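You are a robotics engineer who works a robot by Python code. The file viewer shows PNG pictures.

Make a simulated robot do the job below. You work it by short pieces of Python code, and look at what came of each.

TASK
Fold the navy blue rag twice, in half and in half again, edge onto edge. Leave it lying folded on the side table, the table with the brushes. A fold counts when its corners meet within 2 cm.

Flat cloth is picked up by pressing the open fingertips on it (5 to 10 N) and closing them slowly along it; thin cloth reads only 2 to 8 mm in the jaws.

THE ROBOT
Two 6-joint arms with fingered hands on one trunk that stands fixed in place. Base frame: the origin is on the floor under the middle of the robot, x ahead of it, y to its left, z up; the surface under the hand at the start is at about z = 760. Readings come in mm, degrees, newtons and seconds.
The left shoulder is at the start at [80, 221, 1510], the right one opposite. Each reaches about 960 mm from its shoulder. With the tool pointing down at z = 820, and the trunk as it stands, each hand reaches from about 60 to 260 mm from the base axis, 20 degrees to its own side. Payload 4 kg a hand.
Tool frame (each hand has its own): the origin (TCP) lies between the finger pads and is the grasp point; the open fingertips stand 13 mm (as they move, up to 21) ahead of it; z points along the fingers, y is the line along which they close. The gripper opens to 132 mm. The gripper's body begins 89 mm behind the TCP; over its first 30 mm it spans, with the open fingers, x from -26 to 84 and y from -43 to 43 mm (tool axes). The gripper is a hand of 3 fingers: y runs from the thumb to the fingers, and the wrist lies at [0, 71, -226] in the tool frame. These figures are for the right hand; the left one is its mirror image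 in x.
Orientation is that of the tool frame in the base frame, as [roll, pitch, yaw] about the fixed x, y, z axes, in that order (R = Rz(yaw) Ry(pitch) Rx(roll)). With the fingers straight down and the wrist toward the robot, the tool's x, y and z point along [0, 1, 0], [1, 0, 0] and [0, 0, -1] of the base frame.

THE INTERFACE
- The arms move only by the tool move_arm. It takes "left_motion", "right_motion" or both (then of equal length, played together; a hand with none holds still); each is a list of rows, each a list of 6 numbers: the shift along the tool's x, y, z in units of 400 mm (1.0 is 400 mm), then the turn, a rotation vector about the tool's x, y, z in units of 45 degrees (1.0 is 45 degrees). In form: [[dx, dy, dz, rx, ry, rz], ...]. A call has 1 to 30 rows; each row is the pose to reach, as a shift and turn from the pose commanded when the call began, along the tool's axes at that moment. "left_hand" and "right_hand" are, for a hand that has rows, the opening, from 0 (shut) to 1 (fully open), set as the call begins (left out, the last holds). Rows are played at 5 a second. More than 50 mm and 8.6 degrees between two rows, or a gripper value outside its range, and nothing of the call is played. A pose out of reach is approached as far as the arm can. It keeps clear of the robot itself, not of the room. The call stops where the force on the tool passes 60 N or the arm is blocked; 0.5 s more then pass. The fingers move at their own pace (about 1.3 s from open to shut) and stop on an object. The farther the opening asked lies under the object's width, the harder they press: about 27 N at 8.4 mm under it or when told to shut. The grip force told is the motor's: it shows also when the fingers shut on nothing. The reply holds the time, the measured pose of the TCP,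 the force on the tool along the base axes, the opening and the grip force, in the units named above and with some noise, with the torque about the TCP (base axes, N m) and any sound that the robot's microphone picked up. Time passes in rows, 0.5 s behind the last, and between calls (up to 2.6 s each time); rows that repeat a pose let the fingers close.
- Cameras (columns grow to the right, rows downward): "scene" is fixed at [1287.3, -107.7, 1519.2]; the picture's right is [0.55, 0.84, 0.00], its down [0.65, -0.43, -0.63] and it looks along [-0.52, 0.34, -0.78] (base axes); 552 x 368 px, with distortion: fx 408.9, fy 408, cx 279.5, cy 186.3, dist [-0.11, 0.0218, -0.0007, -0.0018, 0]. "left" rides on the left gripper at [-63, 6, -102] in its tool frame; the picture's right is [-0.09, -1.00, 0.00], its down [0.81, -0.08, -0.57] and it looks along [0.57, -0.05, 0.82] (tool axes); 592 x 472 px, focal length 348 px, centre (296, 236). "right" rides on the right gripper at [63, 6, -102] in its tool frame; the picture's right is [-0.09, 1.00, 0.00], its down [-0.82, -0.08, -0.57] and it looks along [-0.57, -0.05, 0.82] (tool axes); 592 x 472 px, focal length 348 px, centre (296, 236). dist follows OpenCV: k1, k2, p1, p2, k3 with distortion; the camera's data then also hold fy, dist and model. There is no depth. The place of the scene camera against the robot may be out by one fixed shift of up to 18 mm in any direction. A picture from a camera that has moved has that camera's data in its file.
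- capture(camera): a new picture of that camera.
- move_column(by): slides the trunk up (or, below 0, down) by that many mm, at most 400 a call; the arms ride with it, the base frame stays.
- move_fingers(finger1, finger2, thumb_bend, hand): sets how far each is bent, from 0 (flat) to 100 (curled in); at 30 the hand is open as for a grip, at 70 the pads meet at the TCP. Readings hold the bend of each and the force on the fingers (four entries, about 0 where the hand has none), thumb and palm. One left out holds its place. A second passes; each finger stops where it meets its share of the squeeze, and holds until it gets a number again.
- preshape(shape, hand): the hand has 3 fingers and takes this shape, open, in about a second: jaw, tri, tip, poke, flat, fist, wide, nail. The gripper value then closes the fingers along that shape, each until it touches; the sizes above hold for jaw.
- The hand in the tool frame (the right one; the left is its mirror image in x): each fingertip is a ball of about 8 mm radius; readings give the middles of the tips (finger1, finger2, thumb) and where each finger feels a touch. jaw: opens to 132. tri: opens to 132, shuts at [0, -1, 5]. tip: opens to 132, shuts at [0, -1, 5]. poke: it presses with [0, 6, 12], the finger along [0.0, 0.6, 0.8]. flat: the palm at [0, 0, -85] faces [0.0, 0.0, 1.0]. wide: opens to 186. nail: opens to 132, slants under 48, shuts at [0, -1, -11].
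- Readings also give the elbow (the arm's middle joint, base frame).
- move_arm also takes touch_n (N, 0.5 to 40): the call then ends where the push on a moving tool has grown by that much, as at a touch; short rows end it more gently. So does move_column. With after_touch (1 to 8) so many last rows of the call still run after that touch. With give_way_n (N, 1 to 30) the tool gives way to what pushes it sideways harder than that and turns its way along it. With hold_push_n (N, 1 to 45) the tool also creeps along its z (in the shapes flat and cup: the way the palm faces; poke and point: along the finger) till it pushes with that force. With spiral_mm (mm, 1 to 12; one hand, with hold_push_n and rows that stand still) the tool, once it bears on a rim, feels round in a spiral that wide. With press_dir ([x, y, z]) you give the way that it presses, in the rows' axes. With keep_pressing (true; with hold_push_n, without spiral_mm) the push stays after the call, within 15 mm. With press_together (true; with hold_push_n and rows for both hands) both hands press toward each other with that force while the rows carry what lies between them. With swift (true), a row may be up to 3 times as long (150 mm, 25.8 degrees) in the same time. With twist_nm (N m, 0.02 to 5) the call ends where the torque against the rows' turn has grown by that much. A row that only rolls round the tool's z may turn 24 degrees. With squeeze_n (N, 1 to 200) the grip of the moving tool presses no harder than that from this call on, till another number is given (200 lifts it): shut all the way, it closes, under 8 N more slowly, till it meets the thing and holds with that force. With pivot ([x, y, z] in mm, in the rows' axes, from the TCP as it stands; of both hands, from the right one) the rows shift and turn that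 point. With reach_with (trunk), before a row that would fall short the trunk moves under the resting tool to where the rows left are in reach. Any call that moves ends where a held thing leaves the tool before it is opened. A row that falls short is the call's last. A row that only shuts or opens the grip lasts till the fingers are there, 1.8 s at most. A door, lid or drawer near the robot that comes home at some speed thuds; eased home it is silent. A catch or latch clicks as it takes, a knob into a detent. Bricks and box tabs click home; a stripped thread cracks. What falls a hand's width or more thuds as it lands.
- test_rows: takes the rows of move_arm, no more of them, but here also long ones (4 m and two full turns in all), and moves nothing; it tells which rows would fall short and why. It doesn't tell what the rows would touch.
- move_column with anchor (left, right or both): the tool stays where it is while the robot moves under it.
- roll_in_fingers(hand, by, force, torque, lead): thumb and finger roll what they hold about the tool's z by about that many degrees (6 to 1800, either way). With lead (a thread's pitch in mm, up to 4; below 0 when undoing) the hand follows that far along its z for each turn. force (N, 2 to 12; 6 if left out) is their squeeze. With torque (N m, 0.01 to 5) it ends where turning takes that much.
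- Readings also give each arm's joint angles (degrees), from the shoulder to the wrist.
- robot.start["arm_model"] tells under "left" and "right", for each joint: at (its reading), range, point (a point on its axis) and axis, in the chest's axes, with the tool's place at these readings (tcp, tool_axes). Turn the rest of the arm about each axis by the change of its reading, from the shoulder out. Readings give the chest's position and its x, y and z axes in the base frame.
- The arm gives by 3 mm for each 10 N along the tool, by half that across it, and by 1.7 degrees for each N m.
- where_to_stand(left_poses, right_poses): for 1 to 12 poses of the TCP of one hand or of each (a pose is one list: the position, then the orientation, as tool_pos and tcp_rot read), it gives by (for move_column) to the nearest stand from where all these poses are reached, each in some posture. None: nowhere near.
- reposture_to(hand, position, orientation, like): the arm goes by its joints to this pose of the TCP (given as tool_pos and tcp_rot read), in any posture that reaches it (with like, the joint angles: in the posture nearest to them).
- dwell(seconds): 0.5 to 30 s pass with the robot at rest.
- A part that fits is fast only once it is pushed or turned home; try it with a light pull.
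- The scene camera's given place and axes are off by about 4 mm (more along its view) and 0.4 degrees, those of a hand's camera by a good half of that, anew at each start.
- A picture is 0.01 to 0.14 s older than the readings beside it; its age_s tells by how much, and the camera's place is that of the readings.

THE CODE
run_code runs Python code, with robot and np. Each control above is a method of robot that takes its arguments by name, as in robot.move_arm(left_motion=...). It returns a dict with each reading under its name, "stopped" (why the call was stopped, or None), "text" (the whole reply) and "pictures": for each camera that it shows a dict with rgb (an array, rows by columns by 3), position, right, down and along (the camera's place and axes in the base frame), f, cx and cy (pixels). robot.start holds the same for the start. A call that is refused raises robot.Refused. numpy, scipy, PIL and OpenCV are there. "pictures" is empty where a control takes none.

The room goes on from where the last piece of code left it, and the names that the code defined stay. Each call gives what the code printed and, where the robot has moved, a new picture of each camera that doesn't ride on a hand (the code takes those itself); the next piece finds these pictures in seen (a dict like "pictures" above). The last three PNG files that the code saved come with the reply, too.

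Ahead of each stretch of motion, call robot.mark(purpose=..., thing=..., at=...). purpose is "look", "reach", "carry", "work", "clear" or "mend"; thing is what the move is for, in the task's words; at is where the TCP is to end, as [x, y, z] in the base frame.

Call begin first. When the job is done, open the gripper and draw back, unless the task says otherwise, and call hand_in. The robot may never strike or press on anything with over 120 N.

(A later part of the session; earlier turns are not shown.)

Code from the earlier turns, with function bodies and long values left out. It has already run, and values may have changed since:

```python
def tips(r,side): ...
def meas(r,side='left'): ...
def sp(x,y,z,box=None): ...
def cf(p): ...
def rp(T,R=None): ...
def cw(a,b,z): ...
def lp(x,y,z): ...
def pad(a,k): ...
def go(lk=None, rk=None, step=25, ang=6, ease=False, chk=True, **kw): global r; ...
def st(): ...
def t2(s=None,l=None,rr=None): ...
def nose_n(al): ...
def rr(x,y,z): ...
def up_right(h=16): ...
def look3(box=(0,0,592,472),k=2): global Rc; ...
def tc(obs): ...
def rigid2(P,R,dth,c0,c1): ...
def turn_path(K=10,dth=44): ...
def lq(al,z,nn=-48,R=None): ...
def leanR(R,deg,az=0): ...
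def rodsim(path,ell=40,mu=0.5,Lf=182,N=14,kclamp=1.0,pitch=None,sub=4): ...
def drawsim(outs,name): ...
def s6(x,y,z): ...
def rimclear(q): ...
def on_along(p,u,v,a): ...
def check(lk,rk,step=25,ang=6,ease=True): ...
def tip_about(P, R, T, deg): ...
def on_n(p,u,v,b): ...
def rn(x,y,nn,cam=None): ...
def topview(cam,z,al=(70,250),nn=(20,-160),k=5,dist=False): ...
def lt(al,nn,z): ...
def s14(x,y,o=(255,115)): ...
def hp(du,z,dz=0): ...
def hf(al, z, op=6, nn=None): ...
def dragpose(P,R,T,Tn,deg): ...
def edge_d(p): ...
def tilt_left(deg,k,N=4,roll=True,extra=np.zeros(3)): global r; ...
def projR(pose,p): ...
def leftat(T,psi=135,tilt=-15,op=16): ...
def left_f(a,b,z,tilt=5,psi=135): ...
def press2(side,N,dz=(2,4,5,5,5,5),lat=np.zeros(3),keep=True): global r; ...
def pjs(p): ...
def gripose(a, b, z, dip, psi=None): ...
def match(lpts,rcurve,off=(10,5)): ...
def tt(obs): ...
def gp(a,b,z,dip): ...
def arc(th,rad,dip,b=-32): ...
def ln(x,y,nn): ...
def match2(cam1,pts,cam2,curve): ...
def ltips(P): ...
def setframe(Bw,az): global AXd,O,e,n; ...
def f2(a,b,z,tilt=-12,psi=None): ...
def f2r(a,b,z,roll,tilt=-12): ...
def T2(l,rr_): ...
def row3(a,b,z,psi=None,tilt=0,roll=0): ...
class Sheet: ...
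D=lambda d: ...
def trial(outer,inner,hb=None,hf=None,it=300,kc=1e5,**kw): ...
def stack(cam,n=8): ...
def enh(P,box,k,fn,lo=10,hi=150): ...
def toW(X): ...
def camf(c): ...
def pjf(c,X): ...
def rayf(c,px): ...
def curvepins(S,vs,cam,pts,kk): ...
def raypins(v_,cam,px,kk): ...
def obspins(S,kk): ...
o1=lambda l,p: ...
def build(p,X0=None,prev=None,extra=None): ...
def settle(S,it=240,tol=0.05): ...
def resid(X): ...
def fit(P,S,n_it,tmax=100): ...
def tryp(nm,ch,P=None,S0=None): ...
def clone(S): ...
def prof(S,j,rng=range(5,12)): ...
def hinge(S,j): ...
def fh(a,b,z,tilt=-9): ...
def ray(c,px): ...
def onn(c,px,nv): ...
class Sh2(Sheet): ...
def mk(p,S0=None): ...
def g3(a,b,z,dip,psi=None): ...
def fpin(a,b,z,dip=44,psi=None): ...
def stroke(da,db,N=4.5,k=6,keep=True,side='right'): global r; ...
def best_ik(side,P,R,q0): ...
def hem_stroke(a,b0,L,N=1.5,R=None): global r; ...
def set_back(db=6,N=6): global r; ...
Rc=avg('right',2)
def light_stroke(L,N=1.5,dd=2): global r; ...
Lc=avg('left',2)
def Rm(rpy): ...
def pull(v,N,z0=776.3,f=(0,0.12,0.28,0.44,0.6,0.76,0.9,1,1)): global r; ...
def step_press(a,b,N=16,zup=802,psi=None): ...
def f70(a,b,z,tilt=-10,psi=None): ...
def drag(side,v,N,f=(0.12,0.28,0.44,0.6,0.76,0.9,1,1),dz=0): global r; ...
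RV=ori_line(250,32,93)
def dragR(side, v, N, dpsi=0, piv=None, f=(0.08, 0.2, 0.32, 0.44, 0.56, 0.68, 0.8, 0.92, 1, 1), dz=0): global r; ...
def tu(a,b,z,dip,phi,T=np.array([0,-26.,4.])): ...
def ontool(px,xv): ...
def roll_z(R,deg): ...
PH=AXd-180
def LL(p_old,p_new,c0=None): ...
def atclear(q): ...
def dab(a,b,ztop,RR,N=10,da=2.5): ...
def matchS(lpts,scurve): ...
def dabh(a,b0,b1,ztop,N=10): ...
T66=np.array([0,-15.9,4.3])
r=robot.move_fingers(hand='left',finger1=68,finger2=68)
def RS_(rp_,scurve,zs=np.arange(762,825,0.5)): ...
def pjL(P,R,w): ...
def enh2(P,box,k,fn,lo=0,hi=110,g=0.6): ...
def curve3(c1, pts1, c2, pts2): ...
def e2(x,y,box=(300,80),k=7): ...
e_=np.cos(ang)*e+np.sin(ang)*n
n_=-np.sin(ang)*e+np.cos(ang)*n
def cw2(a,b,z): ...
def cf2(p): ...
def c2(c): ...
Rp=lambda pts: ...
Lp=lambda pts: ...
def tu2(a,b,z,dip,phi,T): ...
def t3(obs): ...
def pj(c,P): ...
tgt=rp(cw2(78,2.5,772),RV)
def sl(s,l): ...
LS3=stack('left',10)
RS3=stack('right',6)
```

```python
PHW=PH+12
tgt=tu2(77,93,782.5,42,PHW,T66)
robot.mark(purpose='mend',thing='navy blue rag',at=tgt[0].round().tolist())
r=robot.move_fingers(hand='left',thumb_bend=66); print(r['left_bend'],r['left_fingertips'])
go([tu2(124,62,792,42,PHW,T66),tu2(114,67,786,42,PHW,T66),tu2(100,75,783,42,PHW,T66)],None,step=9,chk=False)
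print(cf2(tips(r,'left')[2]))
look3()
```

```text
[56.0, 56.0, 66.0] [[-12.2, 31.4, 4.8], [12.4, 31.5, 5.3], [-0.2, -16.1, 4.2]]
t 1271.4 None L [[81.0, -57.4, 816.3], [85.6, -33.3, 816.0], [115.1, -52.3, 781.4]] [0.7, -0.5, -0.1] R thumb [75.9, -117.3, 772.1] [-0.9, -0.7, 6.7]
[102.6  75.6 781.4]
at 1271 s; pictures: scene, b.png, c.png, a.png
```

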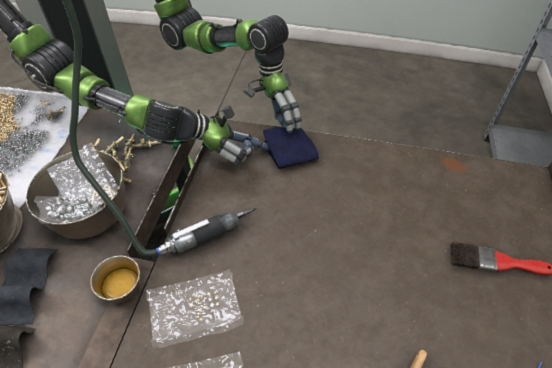

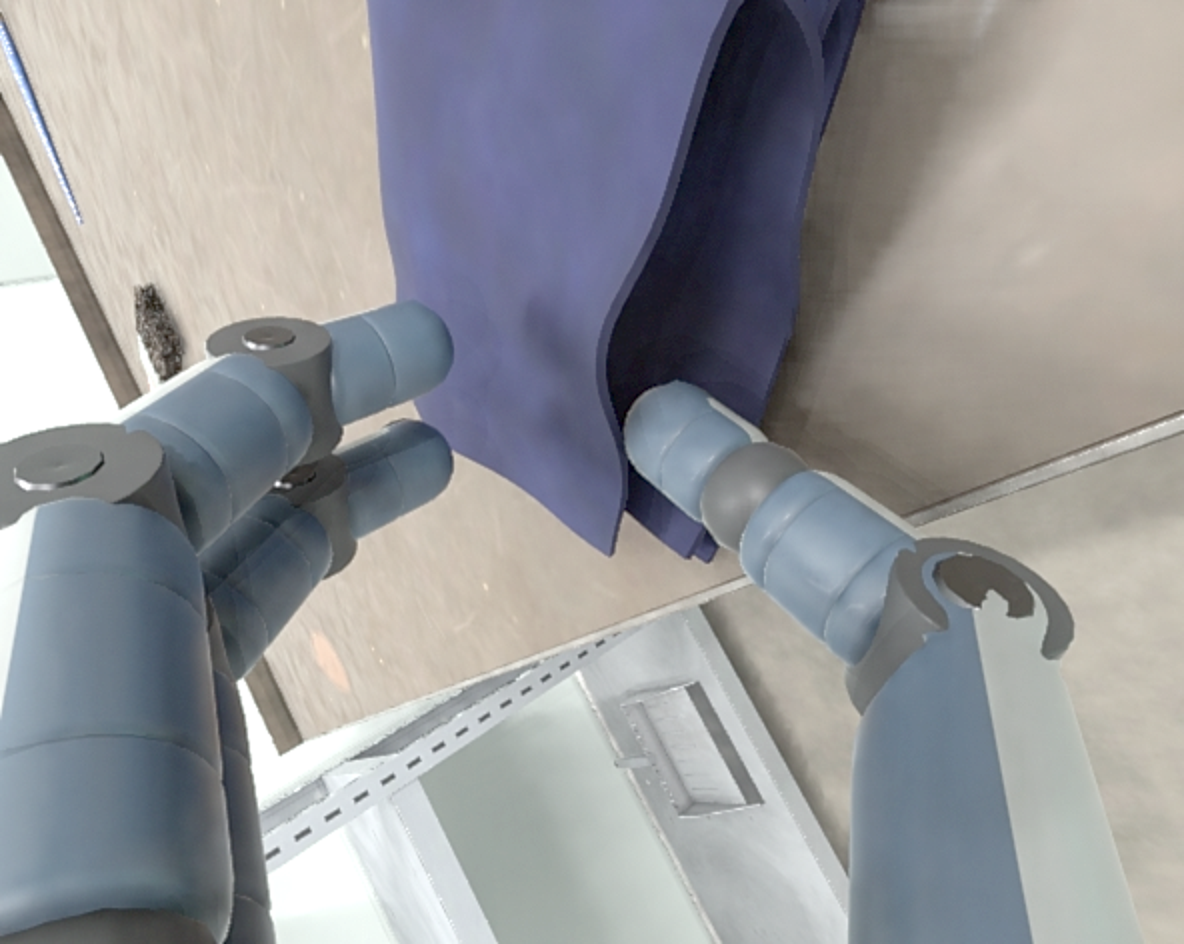

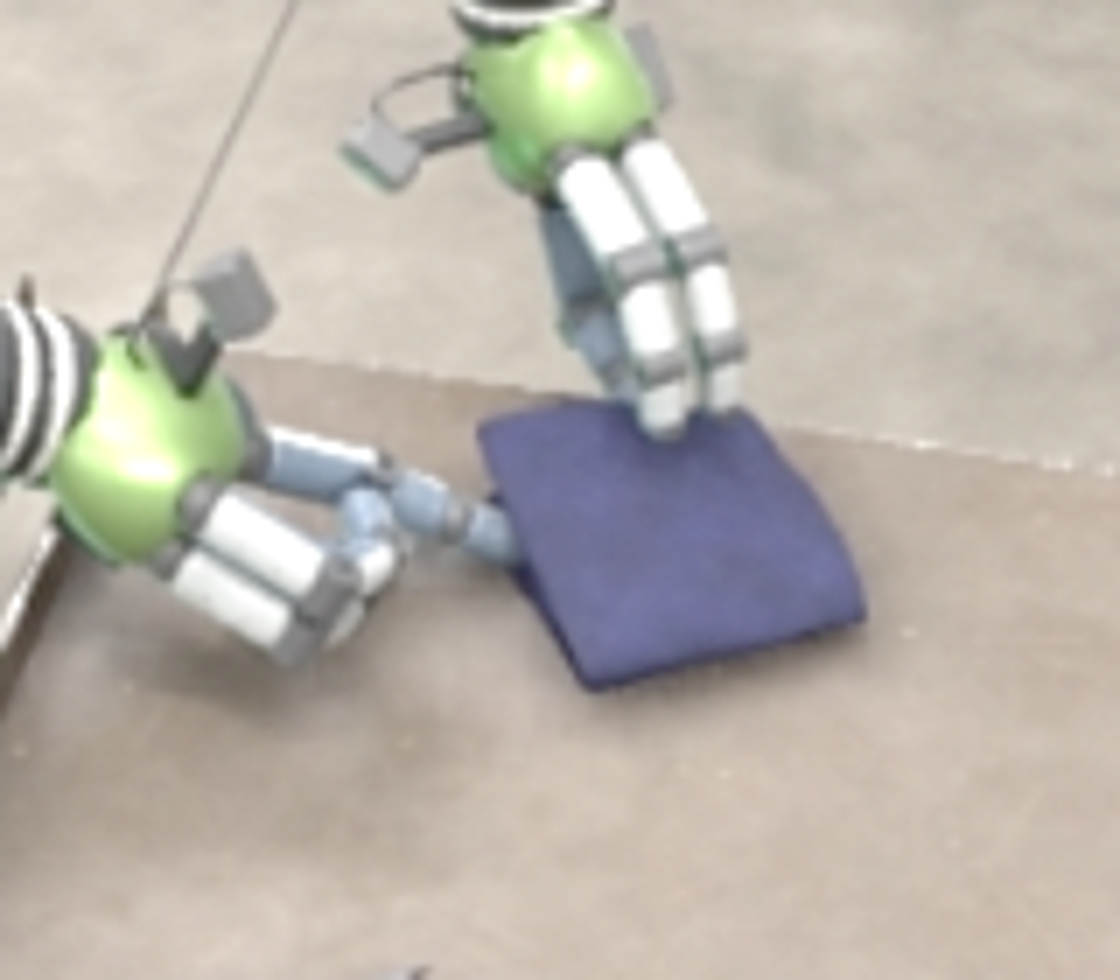

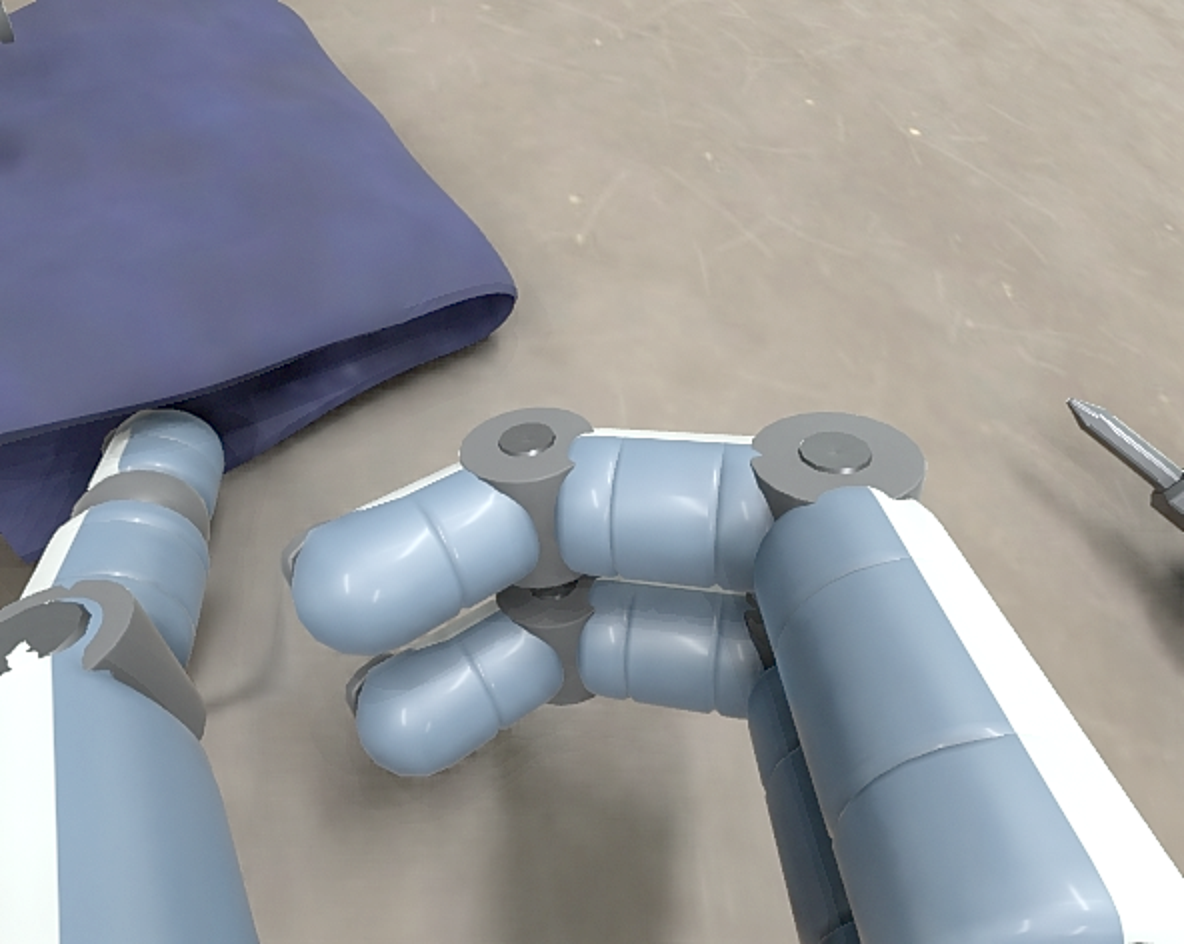

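```python
def lrel(*pts,**kw):
    P,R=meas(r,'left'); T=tips(r,'left')[2]
    ks=[(P+cw2(*p)-T,R) for p in pts]
    kw.setdefault('step',6); kw.setdefault('chk',False)
    go(ks,None,**kw); print('L2',[cf2(t).tolist() for t in tips(r,'left')])
lrel((88,79,781.8),(80,85,781.8),(77.5,92,782))
look3()
```

```text
t 1273.1 None L [[59.1, -36.7, 817.6], [63.7, -12.5, 817.4], [93.1, -31.4, 782.7]] [-0.8, -0.5, 0.1] R thumb [75.9, -117.3, 772.1] [-0.3, -0.4, 7.5]
L2 [[44.6, 79.4, 817.6], [44.1, 104.0, 817.4], [76.8, 91.5, 782.7]]
at 1273 s; pictures: scene, b.png, c.png, a.png
```

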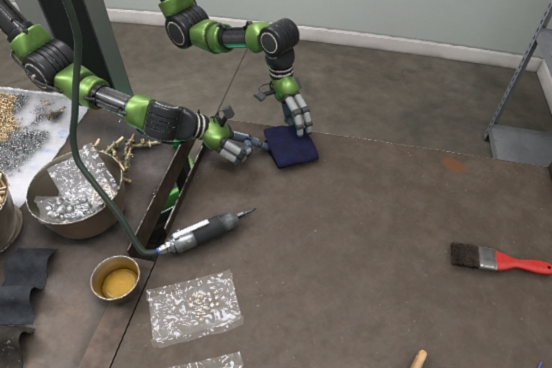

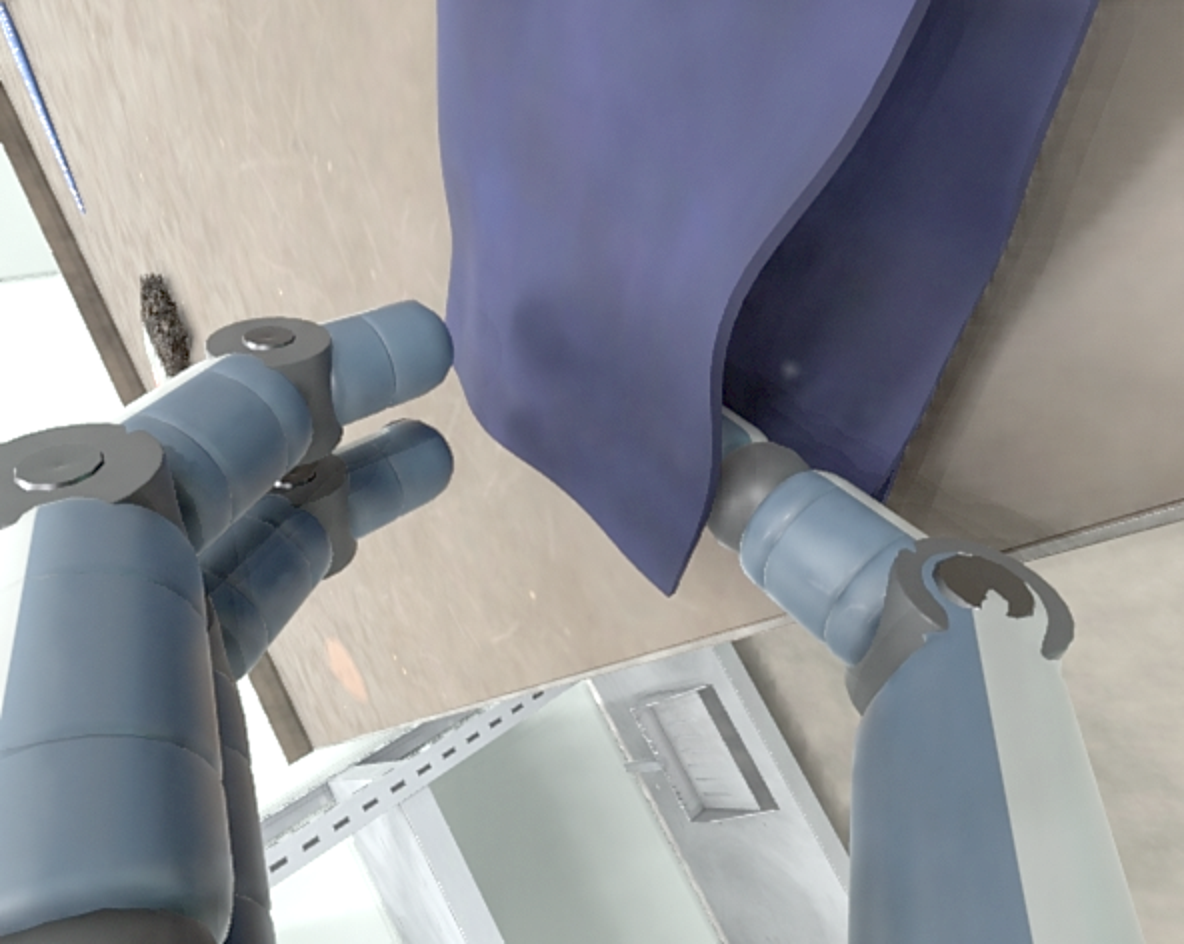

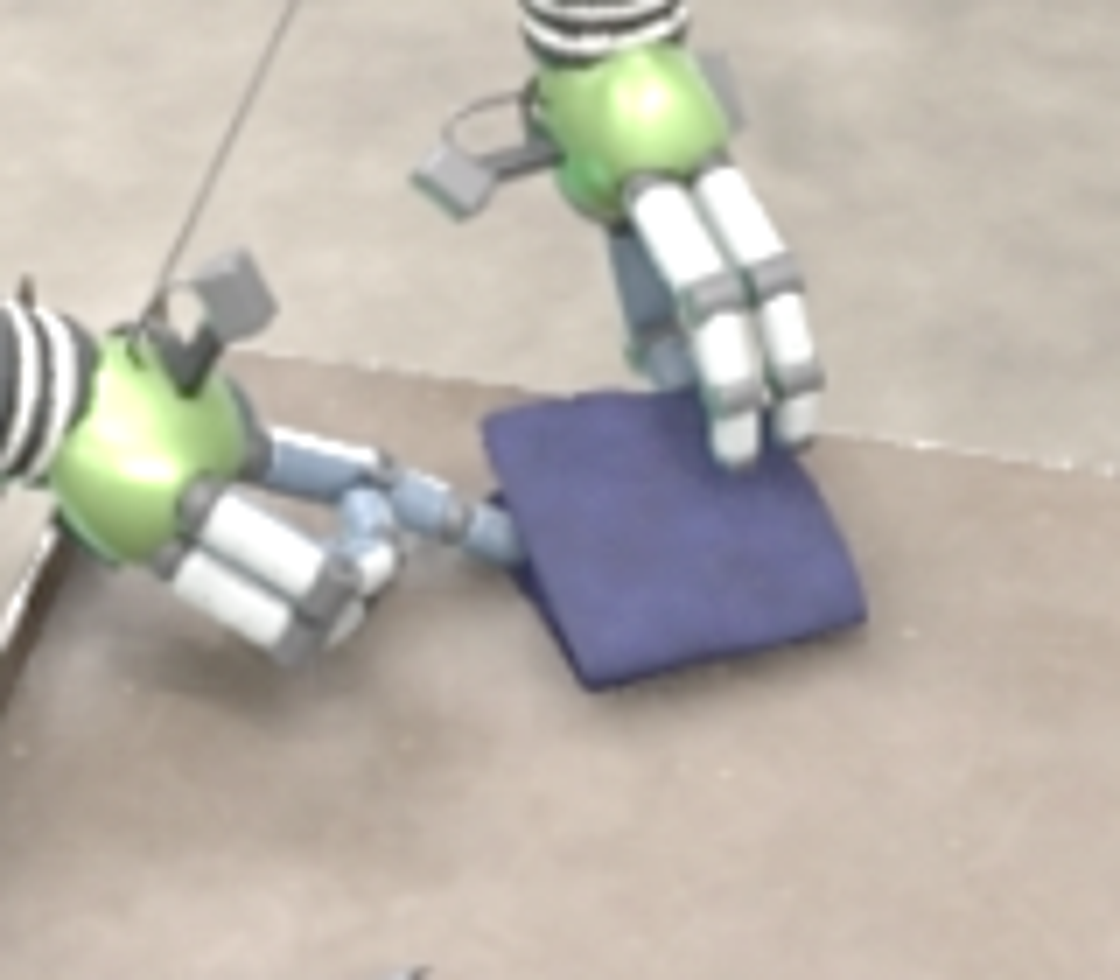

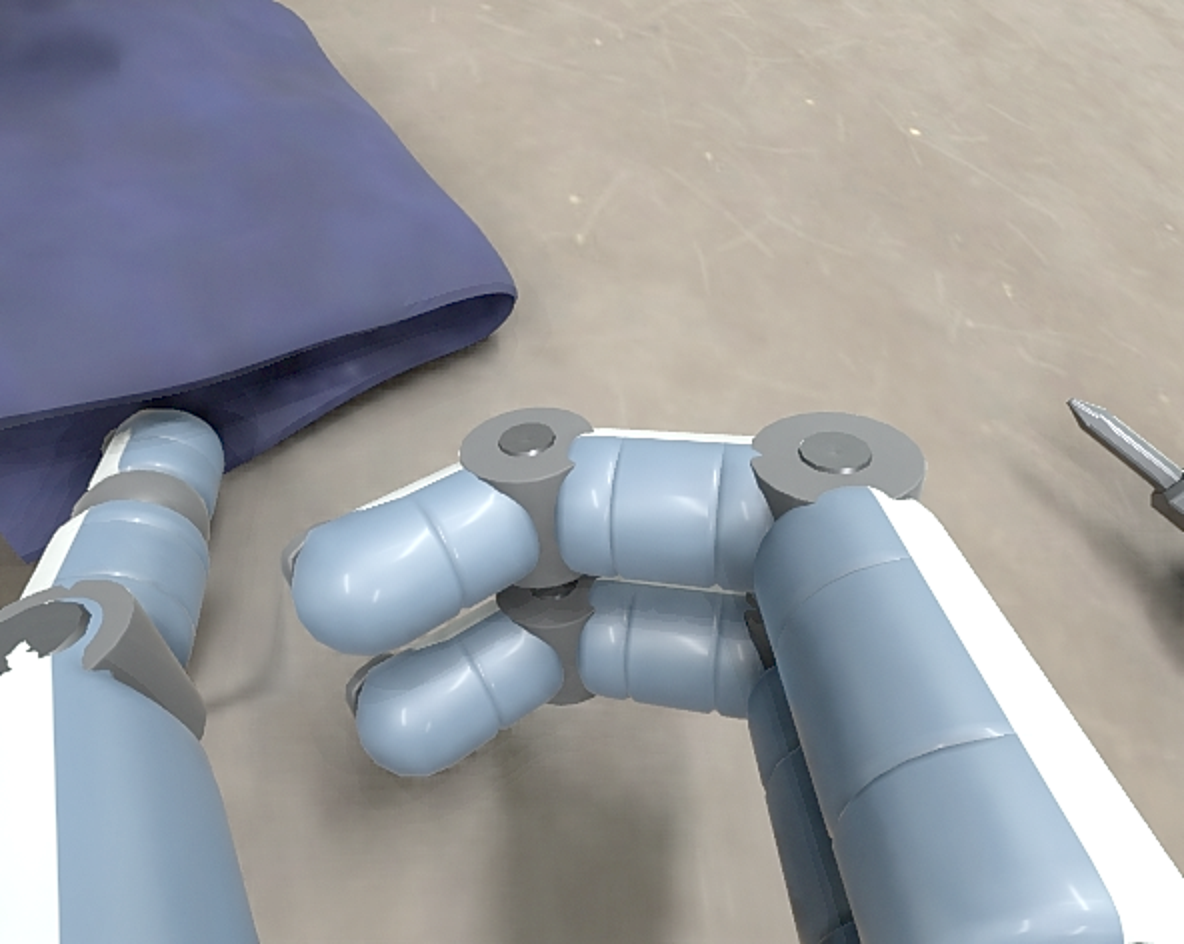

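```python
r=robot.move_fingers(hand='left',finger1=80,finger2=80); r=robot.dwell(seconds=0.5); print(r['left_fingertips'],r['left_bend'],r['left_finger forces']); st()
print('L2',[cf2(t).tolist() for t in tips(r,'left')])
look3()
```

```text
[[-12.3, -5.7, -6.7], [12.1, -6.8, -7.3], [0.1, -16.9, 5.3]] [79.0, 79.0, 66.0] [0.1, 0.0, 0.0, 0.0, 0.0, 0.0]
t 1275.1 None L [[91.8, -43.6, 797.6], [98.0, -20.0, 797.3], [93.0, -31.1, 781.3]] [-0.1, 0.4, 0.4] R thumb [76.0, -117.3, 772.0] [-0.3, 0.1, 6.3]
L2 [[78.0, 79.4, 797.6], [79.2, 103.8, 797.3], [76.6, 91.8, 781.3]]
at 1275 s; pictures: scene, b.png, c.png, a.png
```

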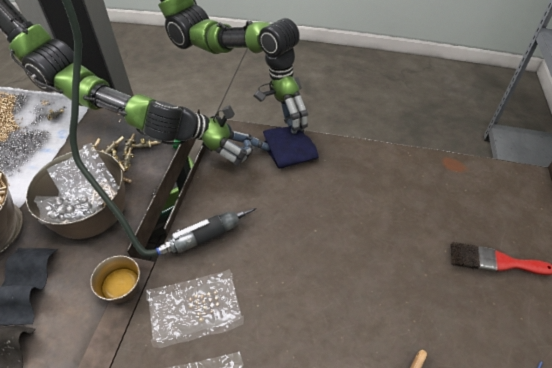

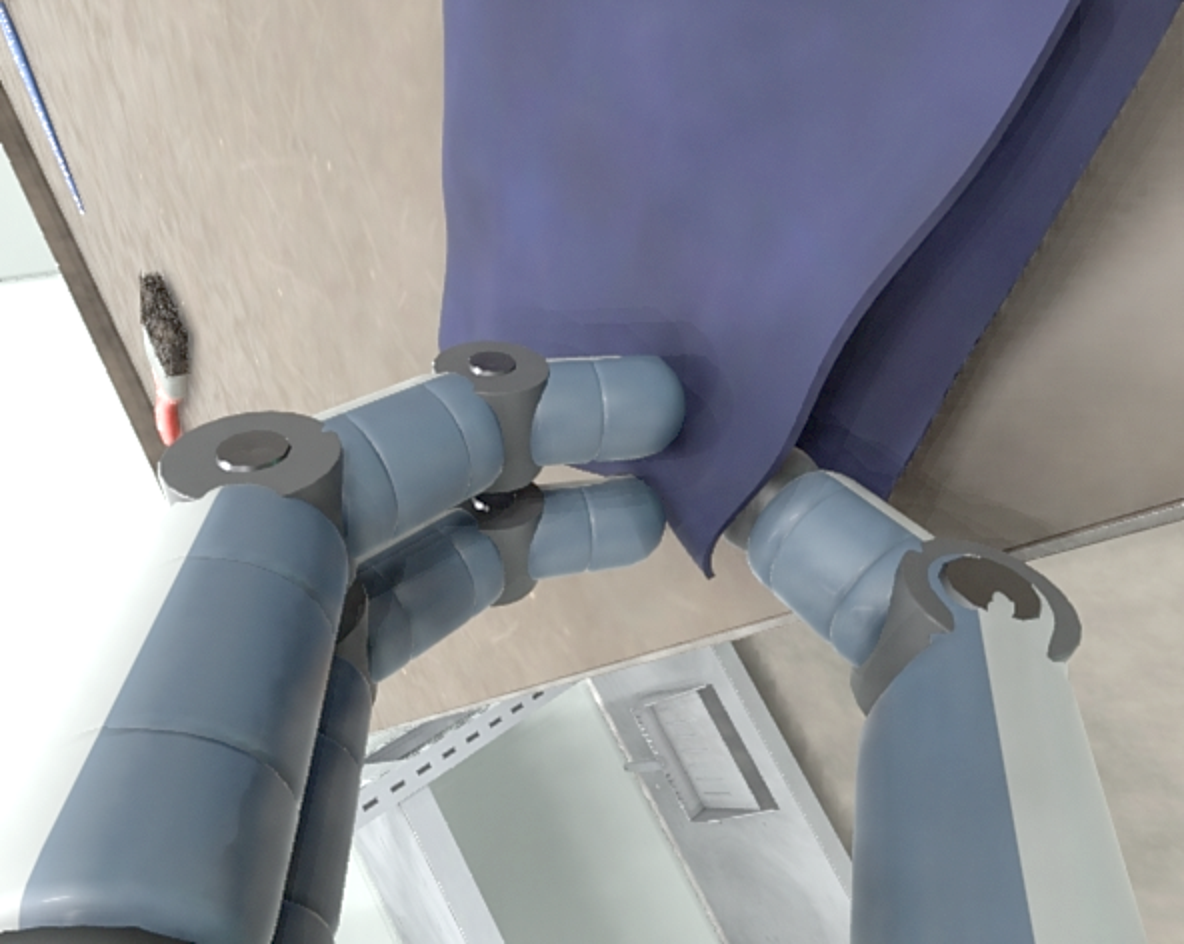

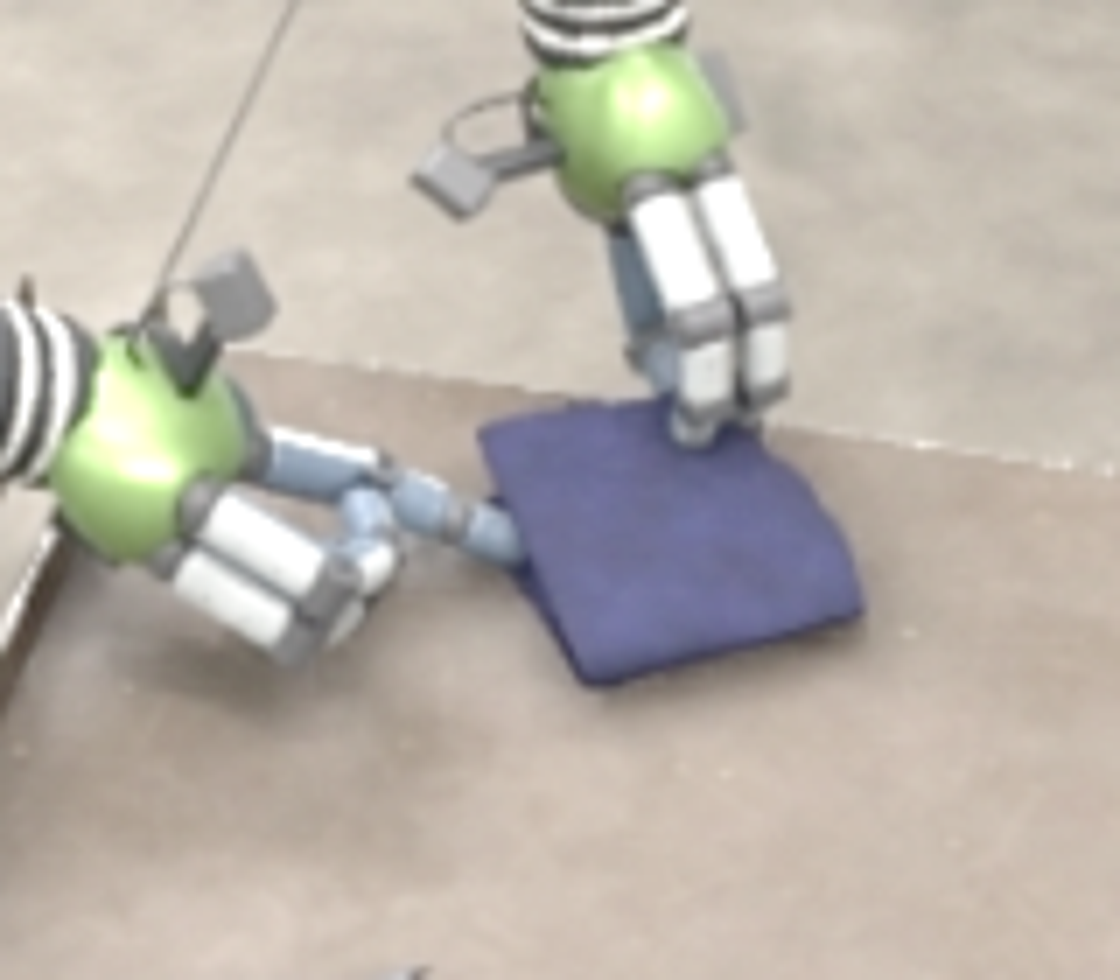

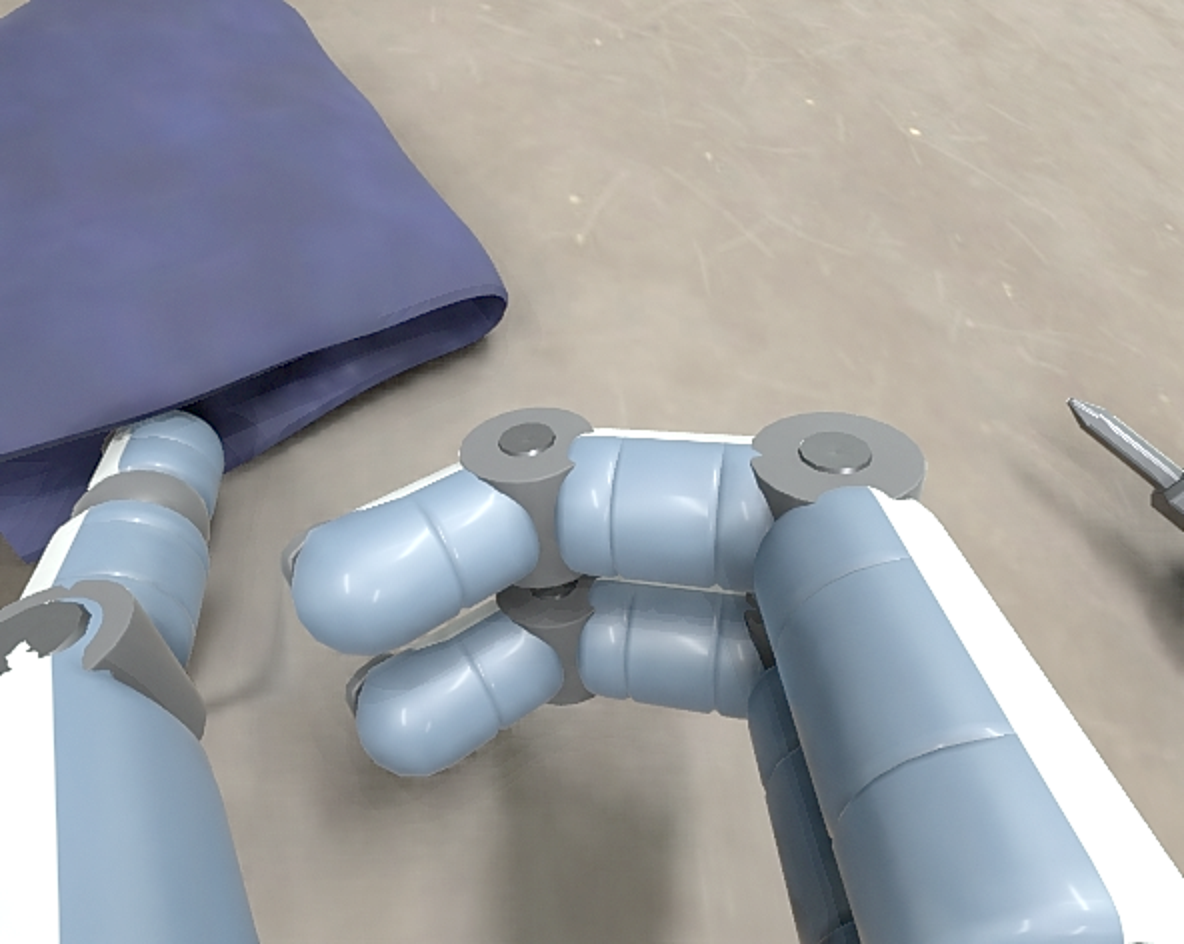

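```python
T=cf2(tips(r,'left')[2])
robot.mark(purpose='work',thing='navy blue rag',at=(meas(r,'left')[0]+7*e_+9*n_).round().tolist())
lrel((T[0]+7,T[1]+9,782.5),step=3)
look3()
```

```text
t 1276.5 None L [[100.1, -35.3, 798.9], [106.2, -11.6, 798.4], [101.2, -22.8, 782.5]] [0.4, -0.4, -0.4] R thumb [76.0, -117.3, 772.0] [0.3, -0.9, 6.8]
L2 [[84.4, 89.2, 798.9], [85.4, 113.6, 798.4], [82.9, 101.6, 782.5]]
at 1277 s; pictures: scene, b.png, c.png, a.png
```

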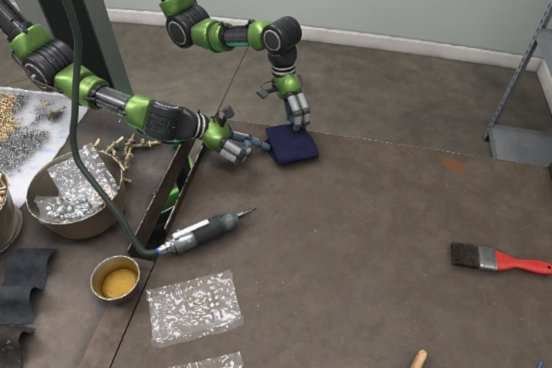

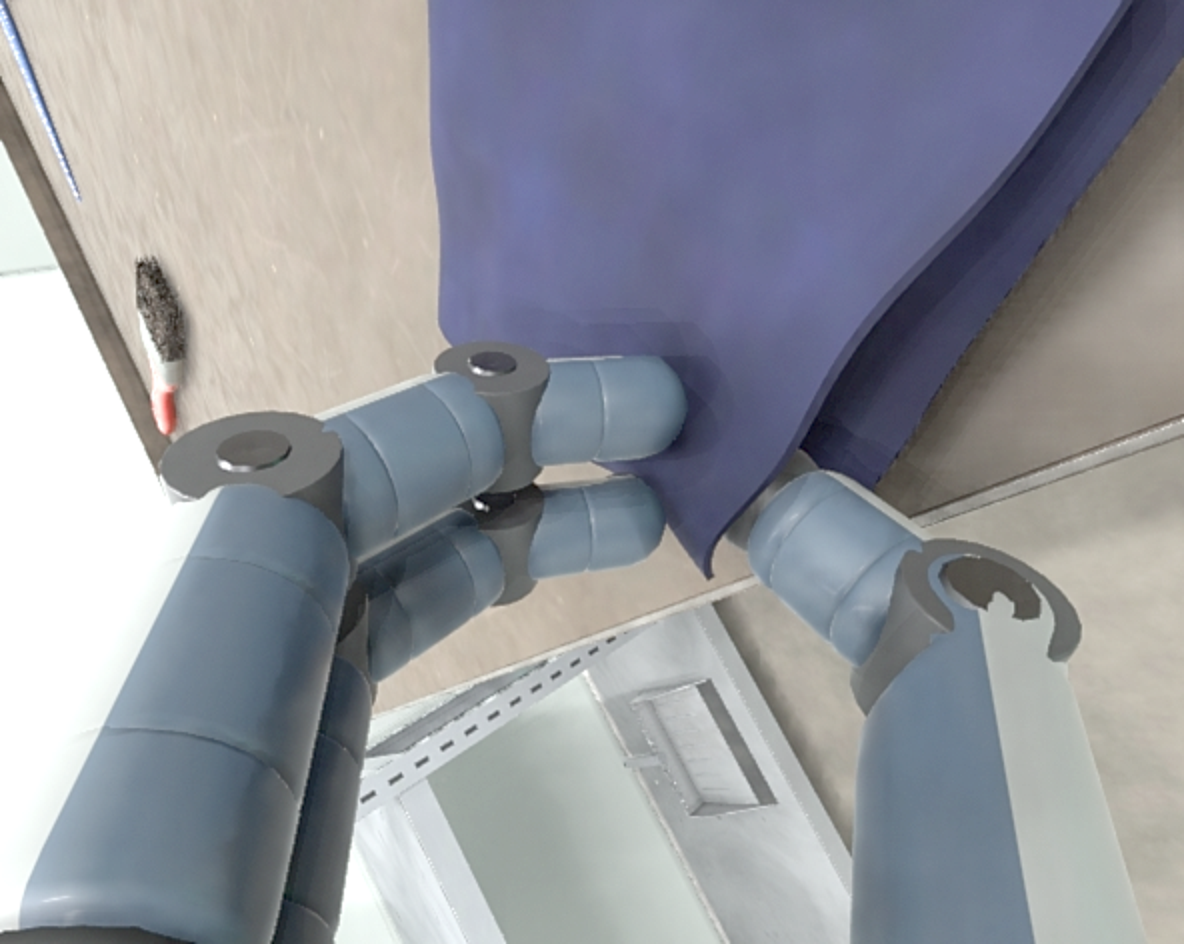

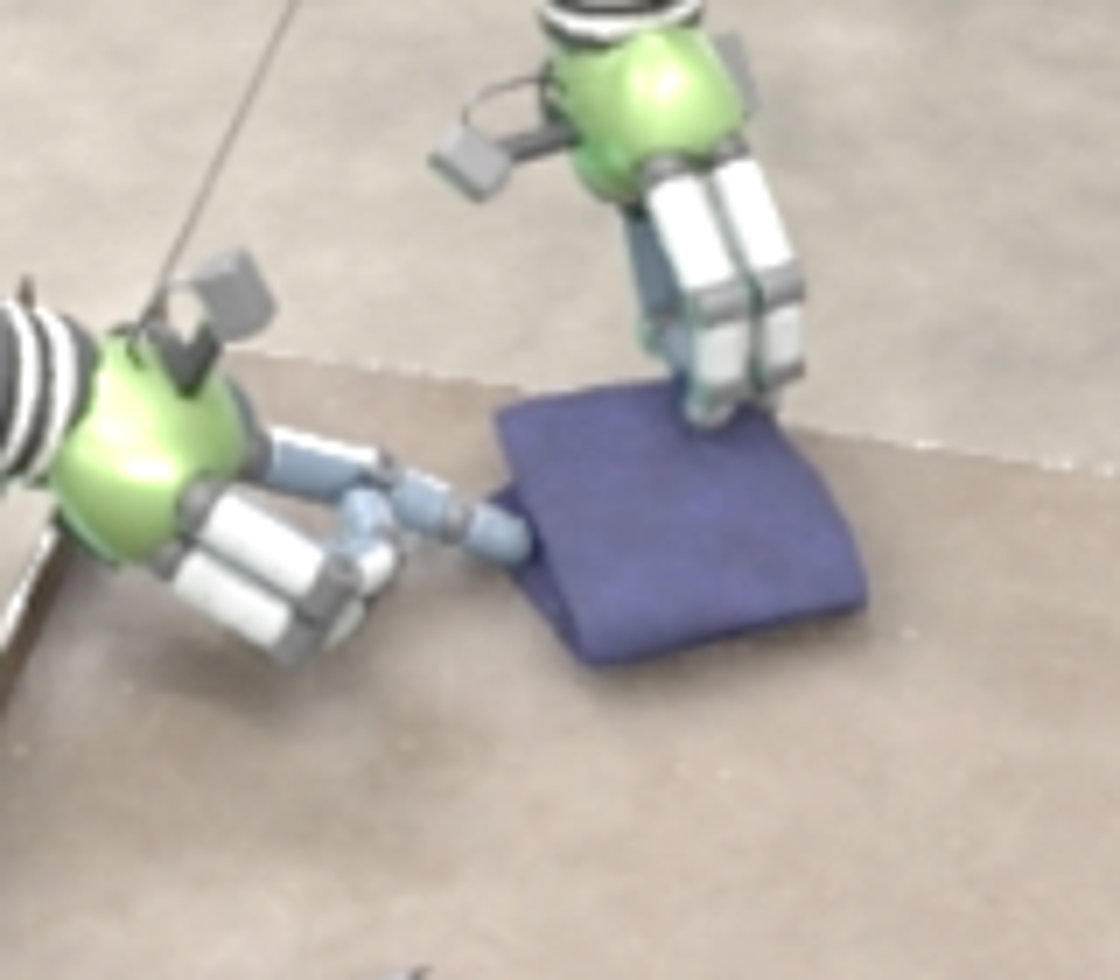

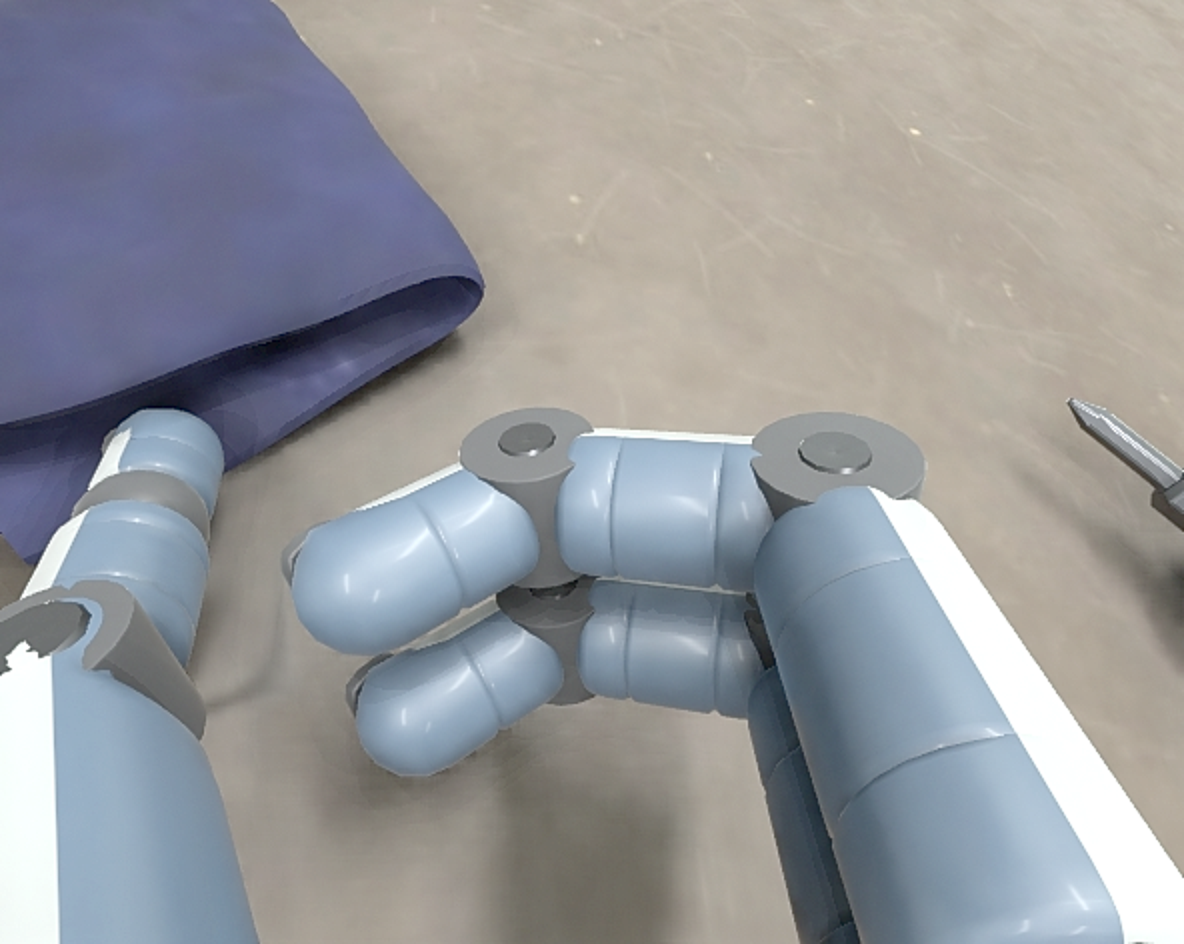

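```python
print('NR',[c2(cf(sp(497,412,z))).tolist() for z in (788,792,796)],'F',c2(cf(sp(866,603,774))),'J',c2(cf(sp(597,662,772))), t3([(Rc,(484+9,290+3)),(Lc,(430,0))]))
print('Dedge',[c2(lp(x,y,773)).tolist() for x,y in [(880,480),(925,415),(980,325),(1070,210),(1184,55)]])
print('C',[c2(lp(710,577,z)).tolist() for z in (782,785,788)])
LS3=stack('left',8); enh2(LS3,(380,140,540,290),6,'a.png',hi=130)
```

```text
NR [[124.9, 24.1, 788.0], [121.0, 22.3, 792.0], [117.1, 20.7, 796.0]] F [ -7.6 108.4 774. ] J [  9.1  10.1 772. ] ([-16.1, 33.7, 759.4], [15.2, 15.2])
Dedge [[113.4, 97.2, 773.0], [115.9, 83.9, 773.0], [117.9, 69.1, 773.0], [122.0, 53.3, 773.0], [125.6, 37.3, 773.0]]
C [[93.2, 128.8, 782.0], [94.9, 125.7, 785.0], [96.7, 122.6, 788.0]]
at 1277 s; pictures: a.png
```

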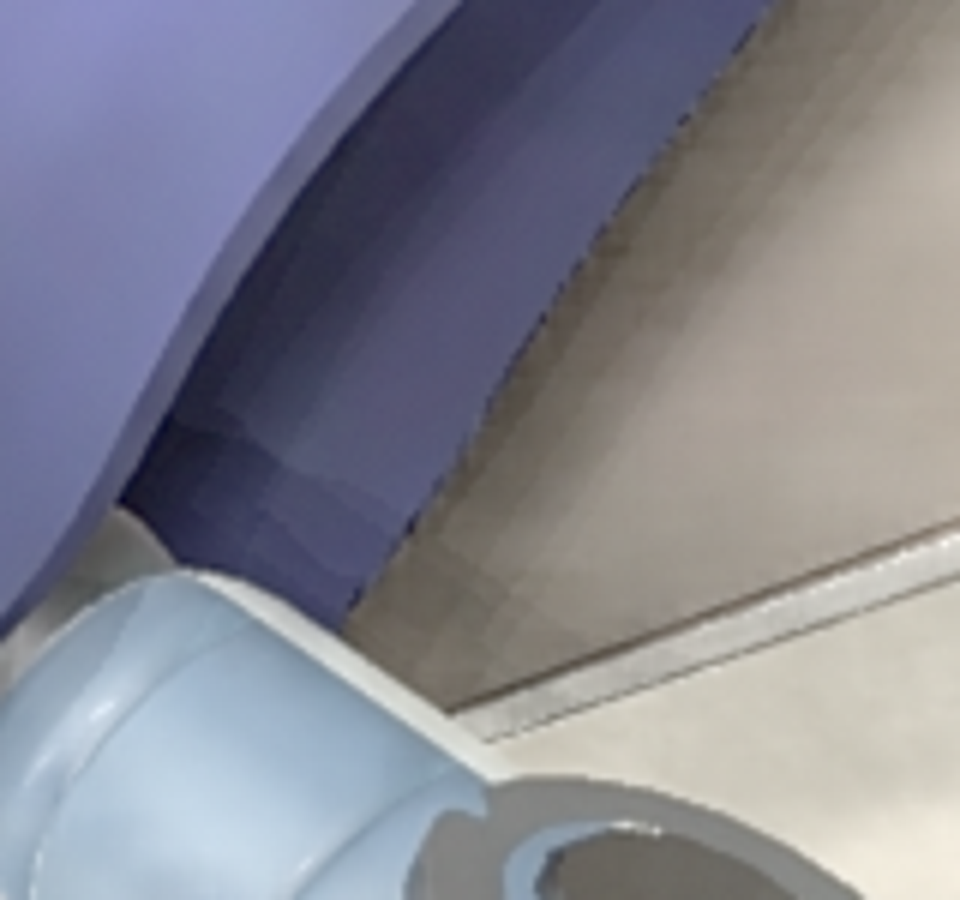

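```python
tgt=tu2(135,75,806,42,PHW,T66)
robot.mark(purpose='clear',thing='navy blue rag',at=tgt[0].round().tolist())
r=robot.move_fingers(hand='left',finger1=60,finger2=60); print(r['left_bend'])
look3()
```

```text
[60.0, 60.0, 66.0]
at 1278 s; pictures: scene, b.png, c.png, a.png
```

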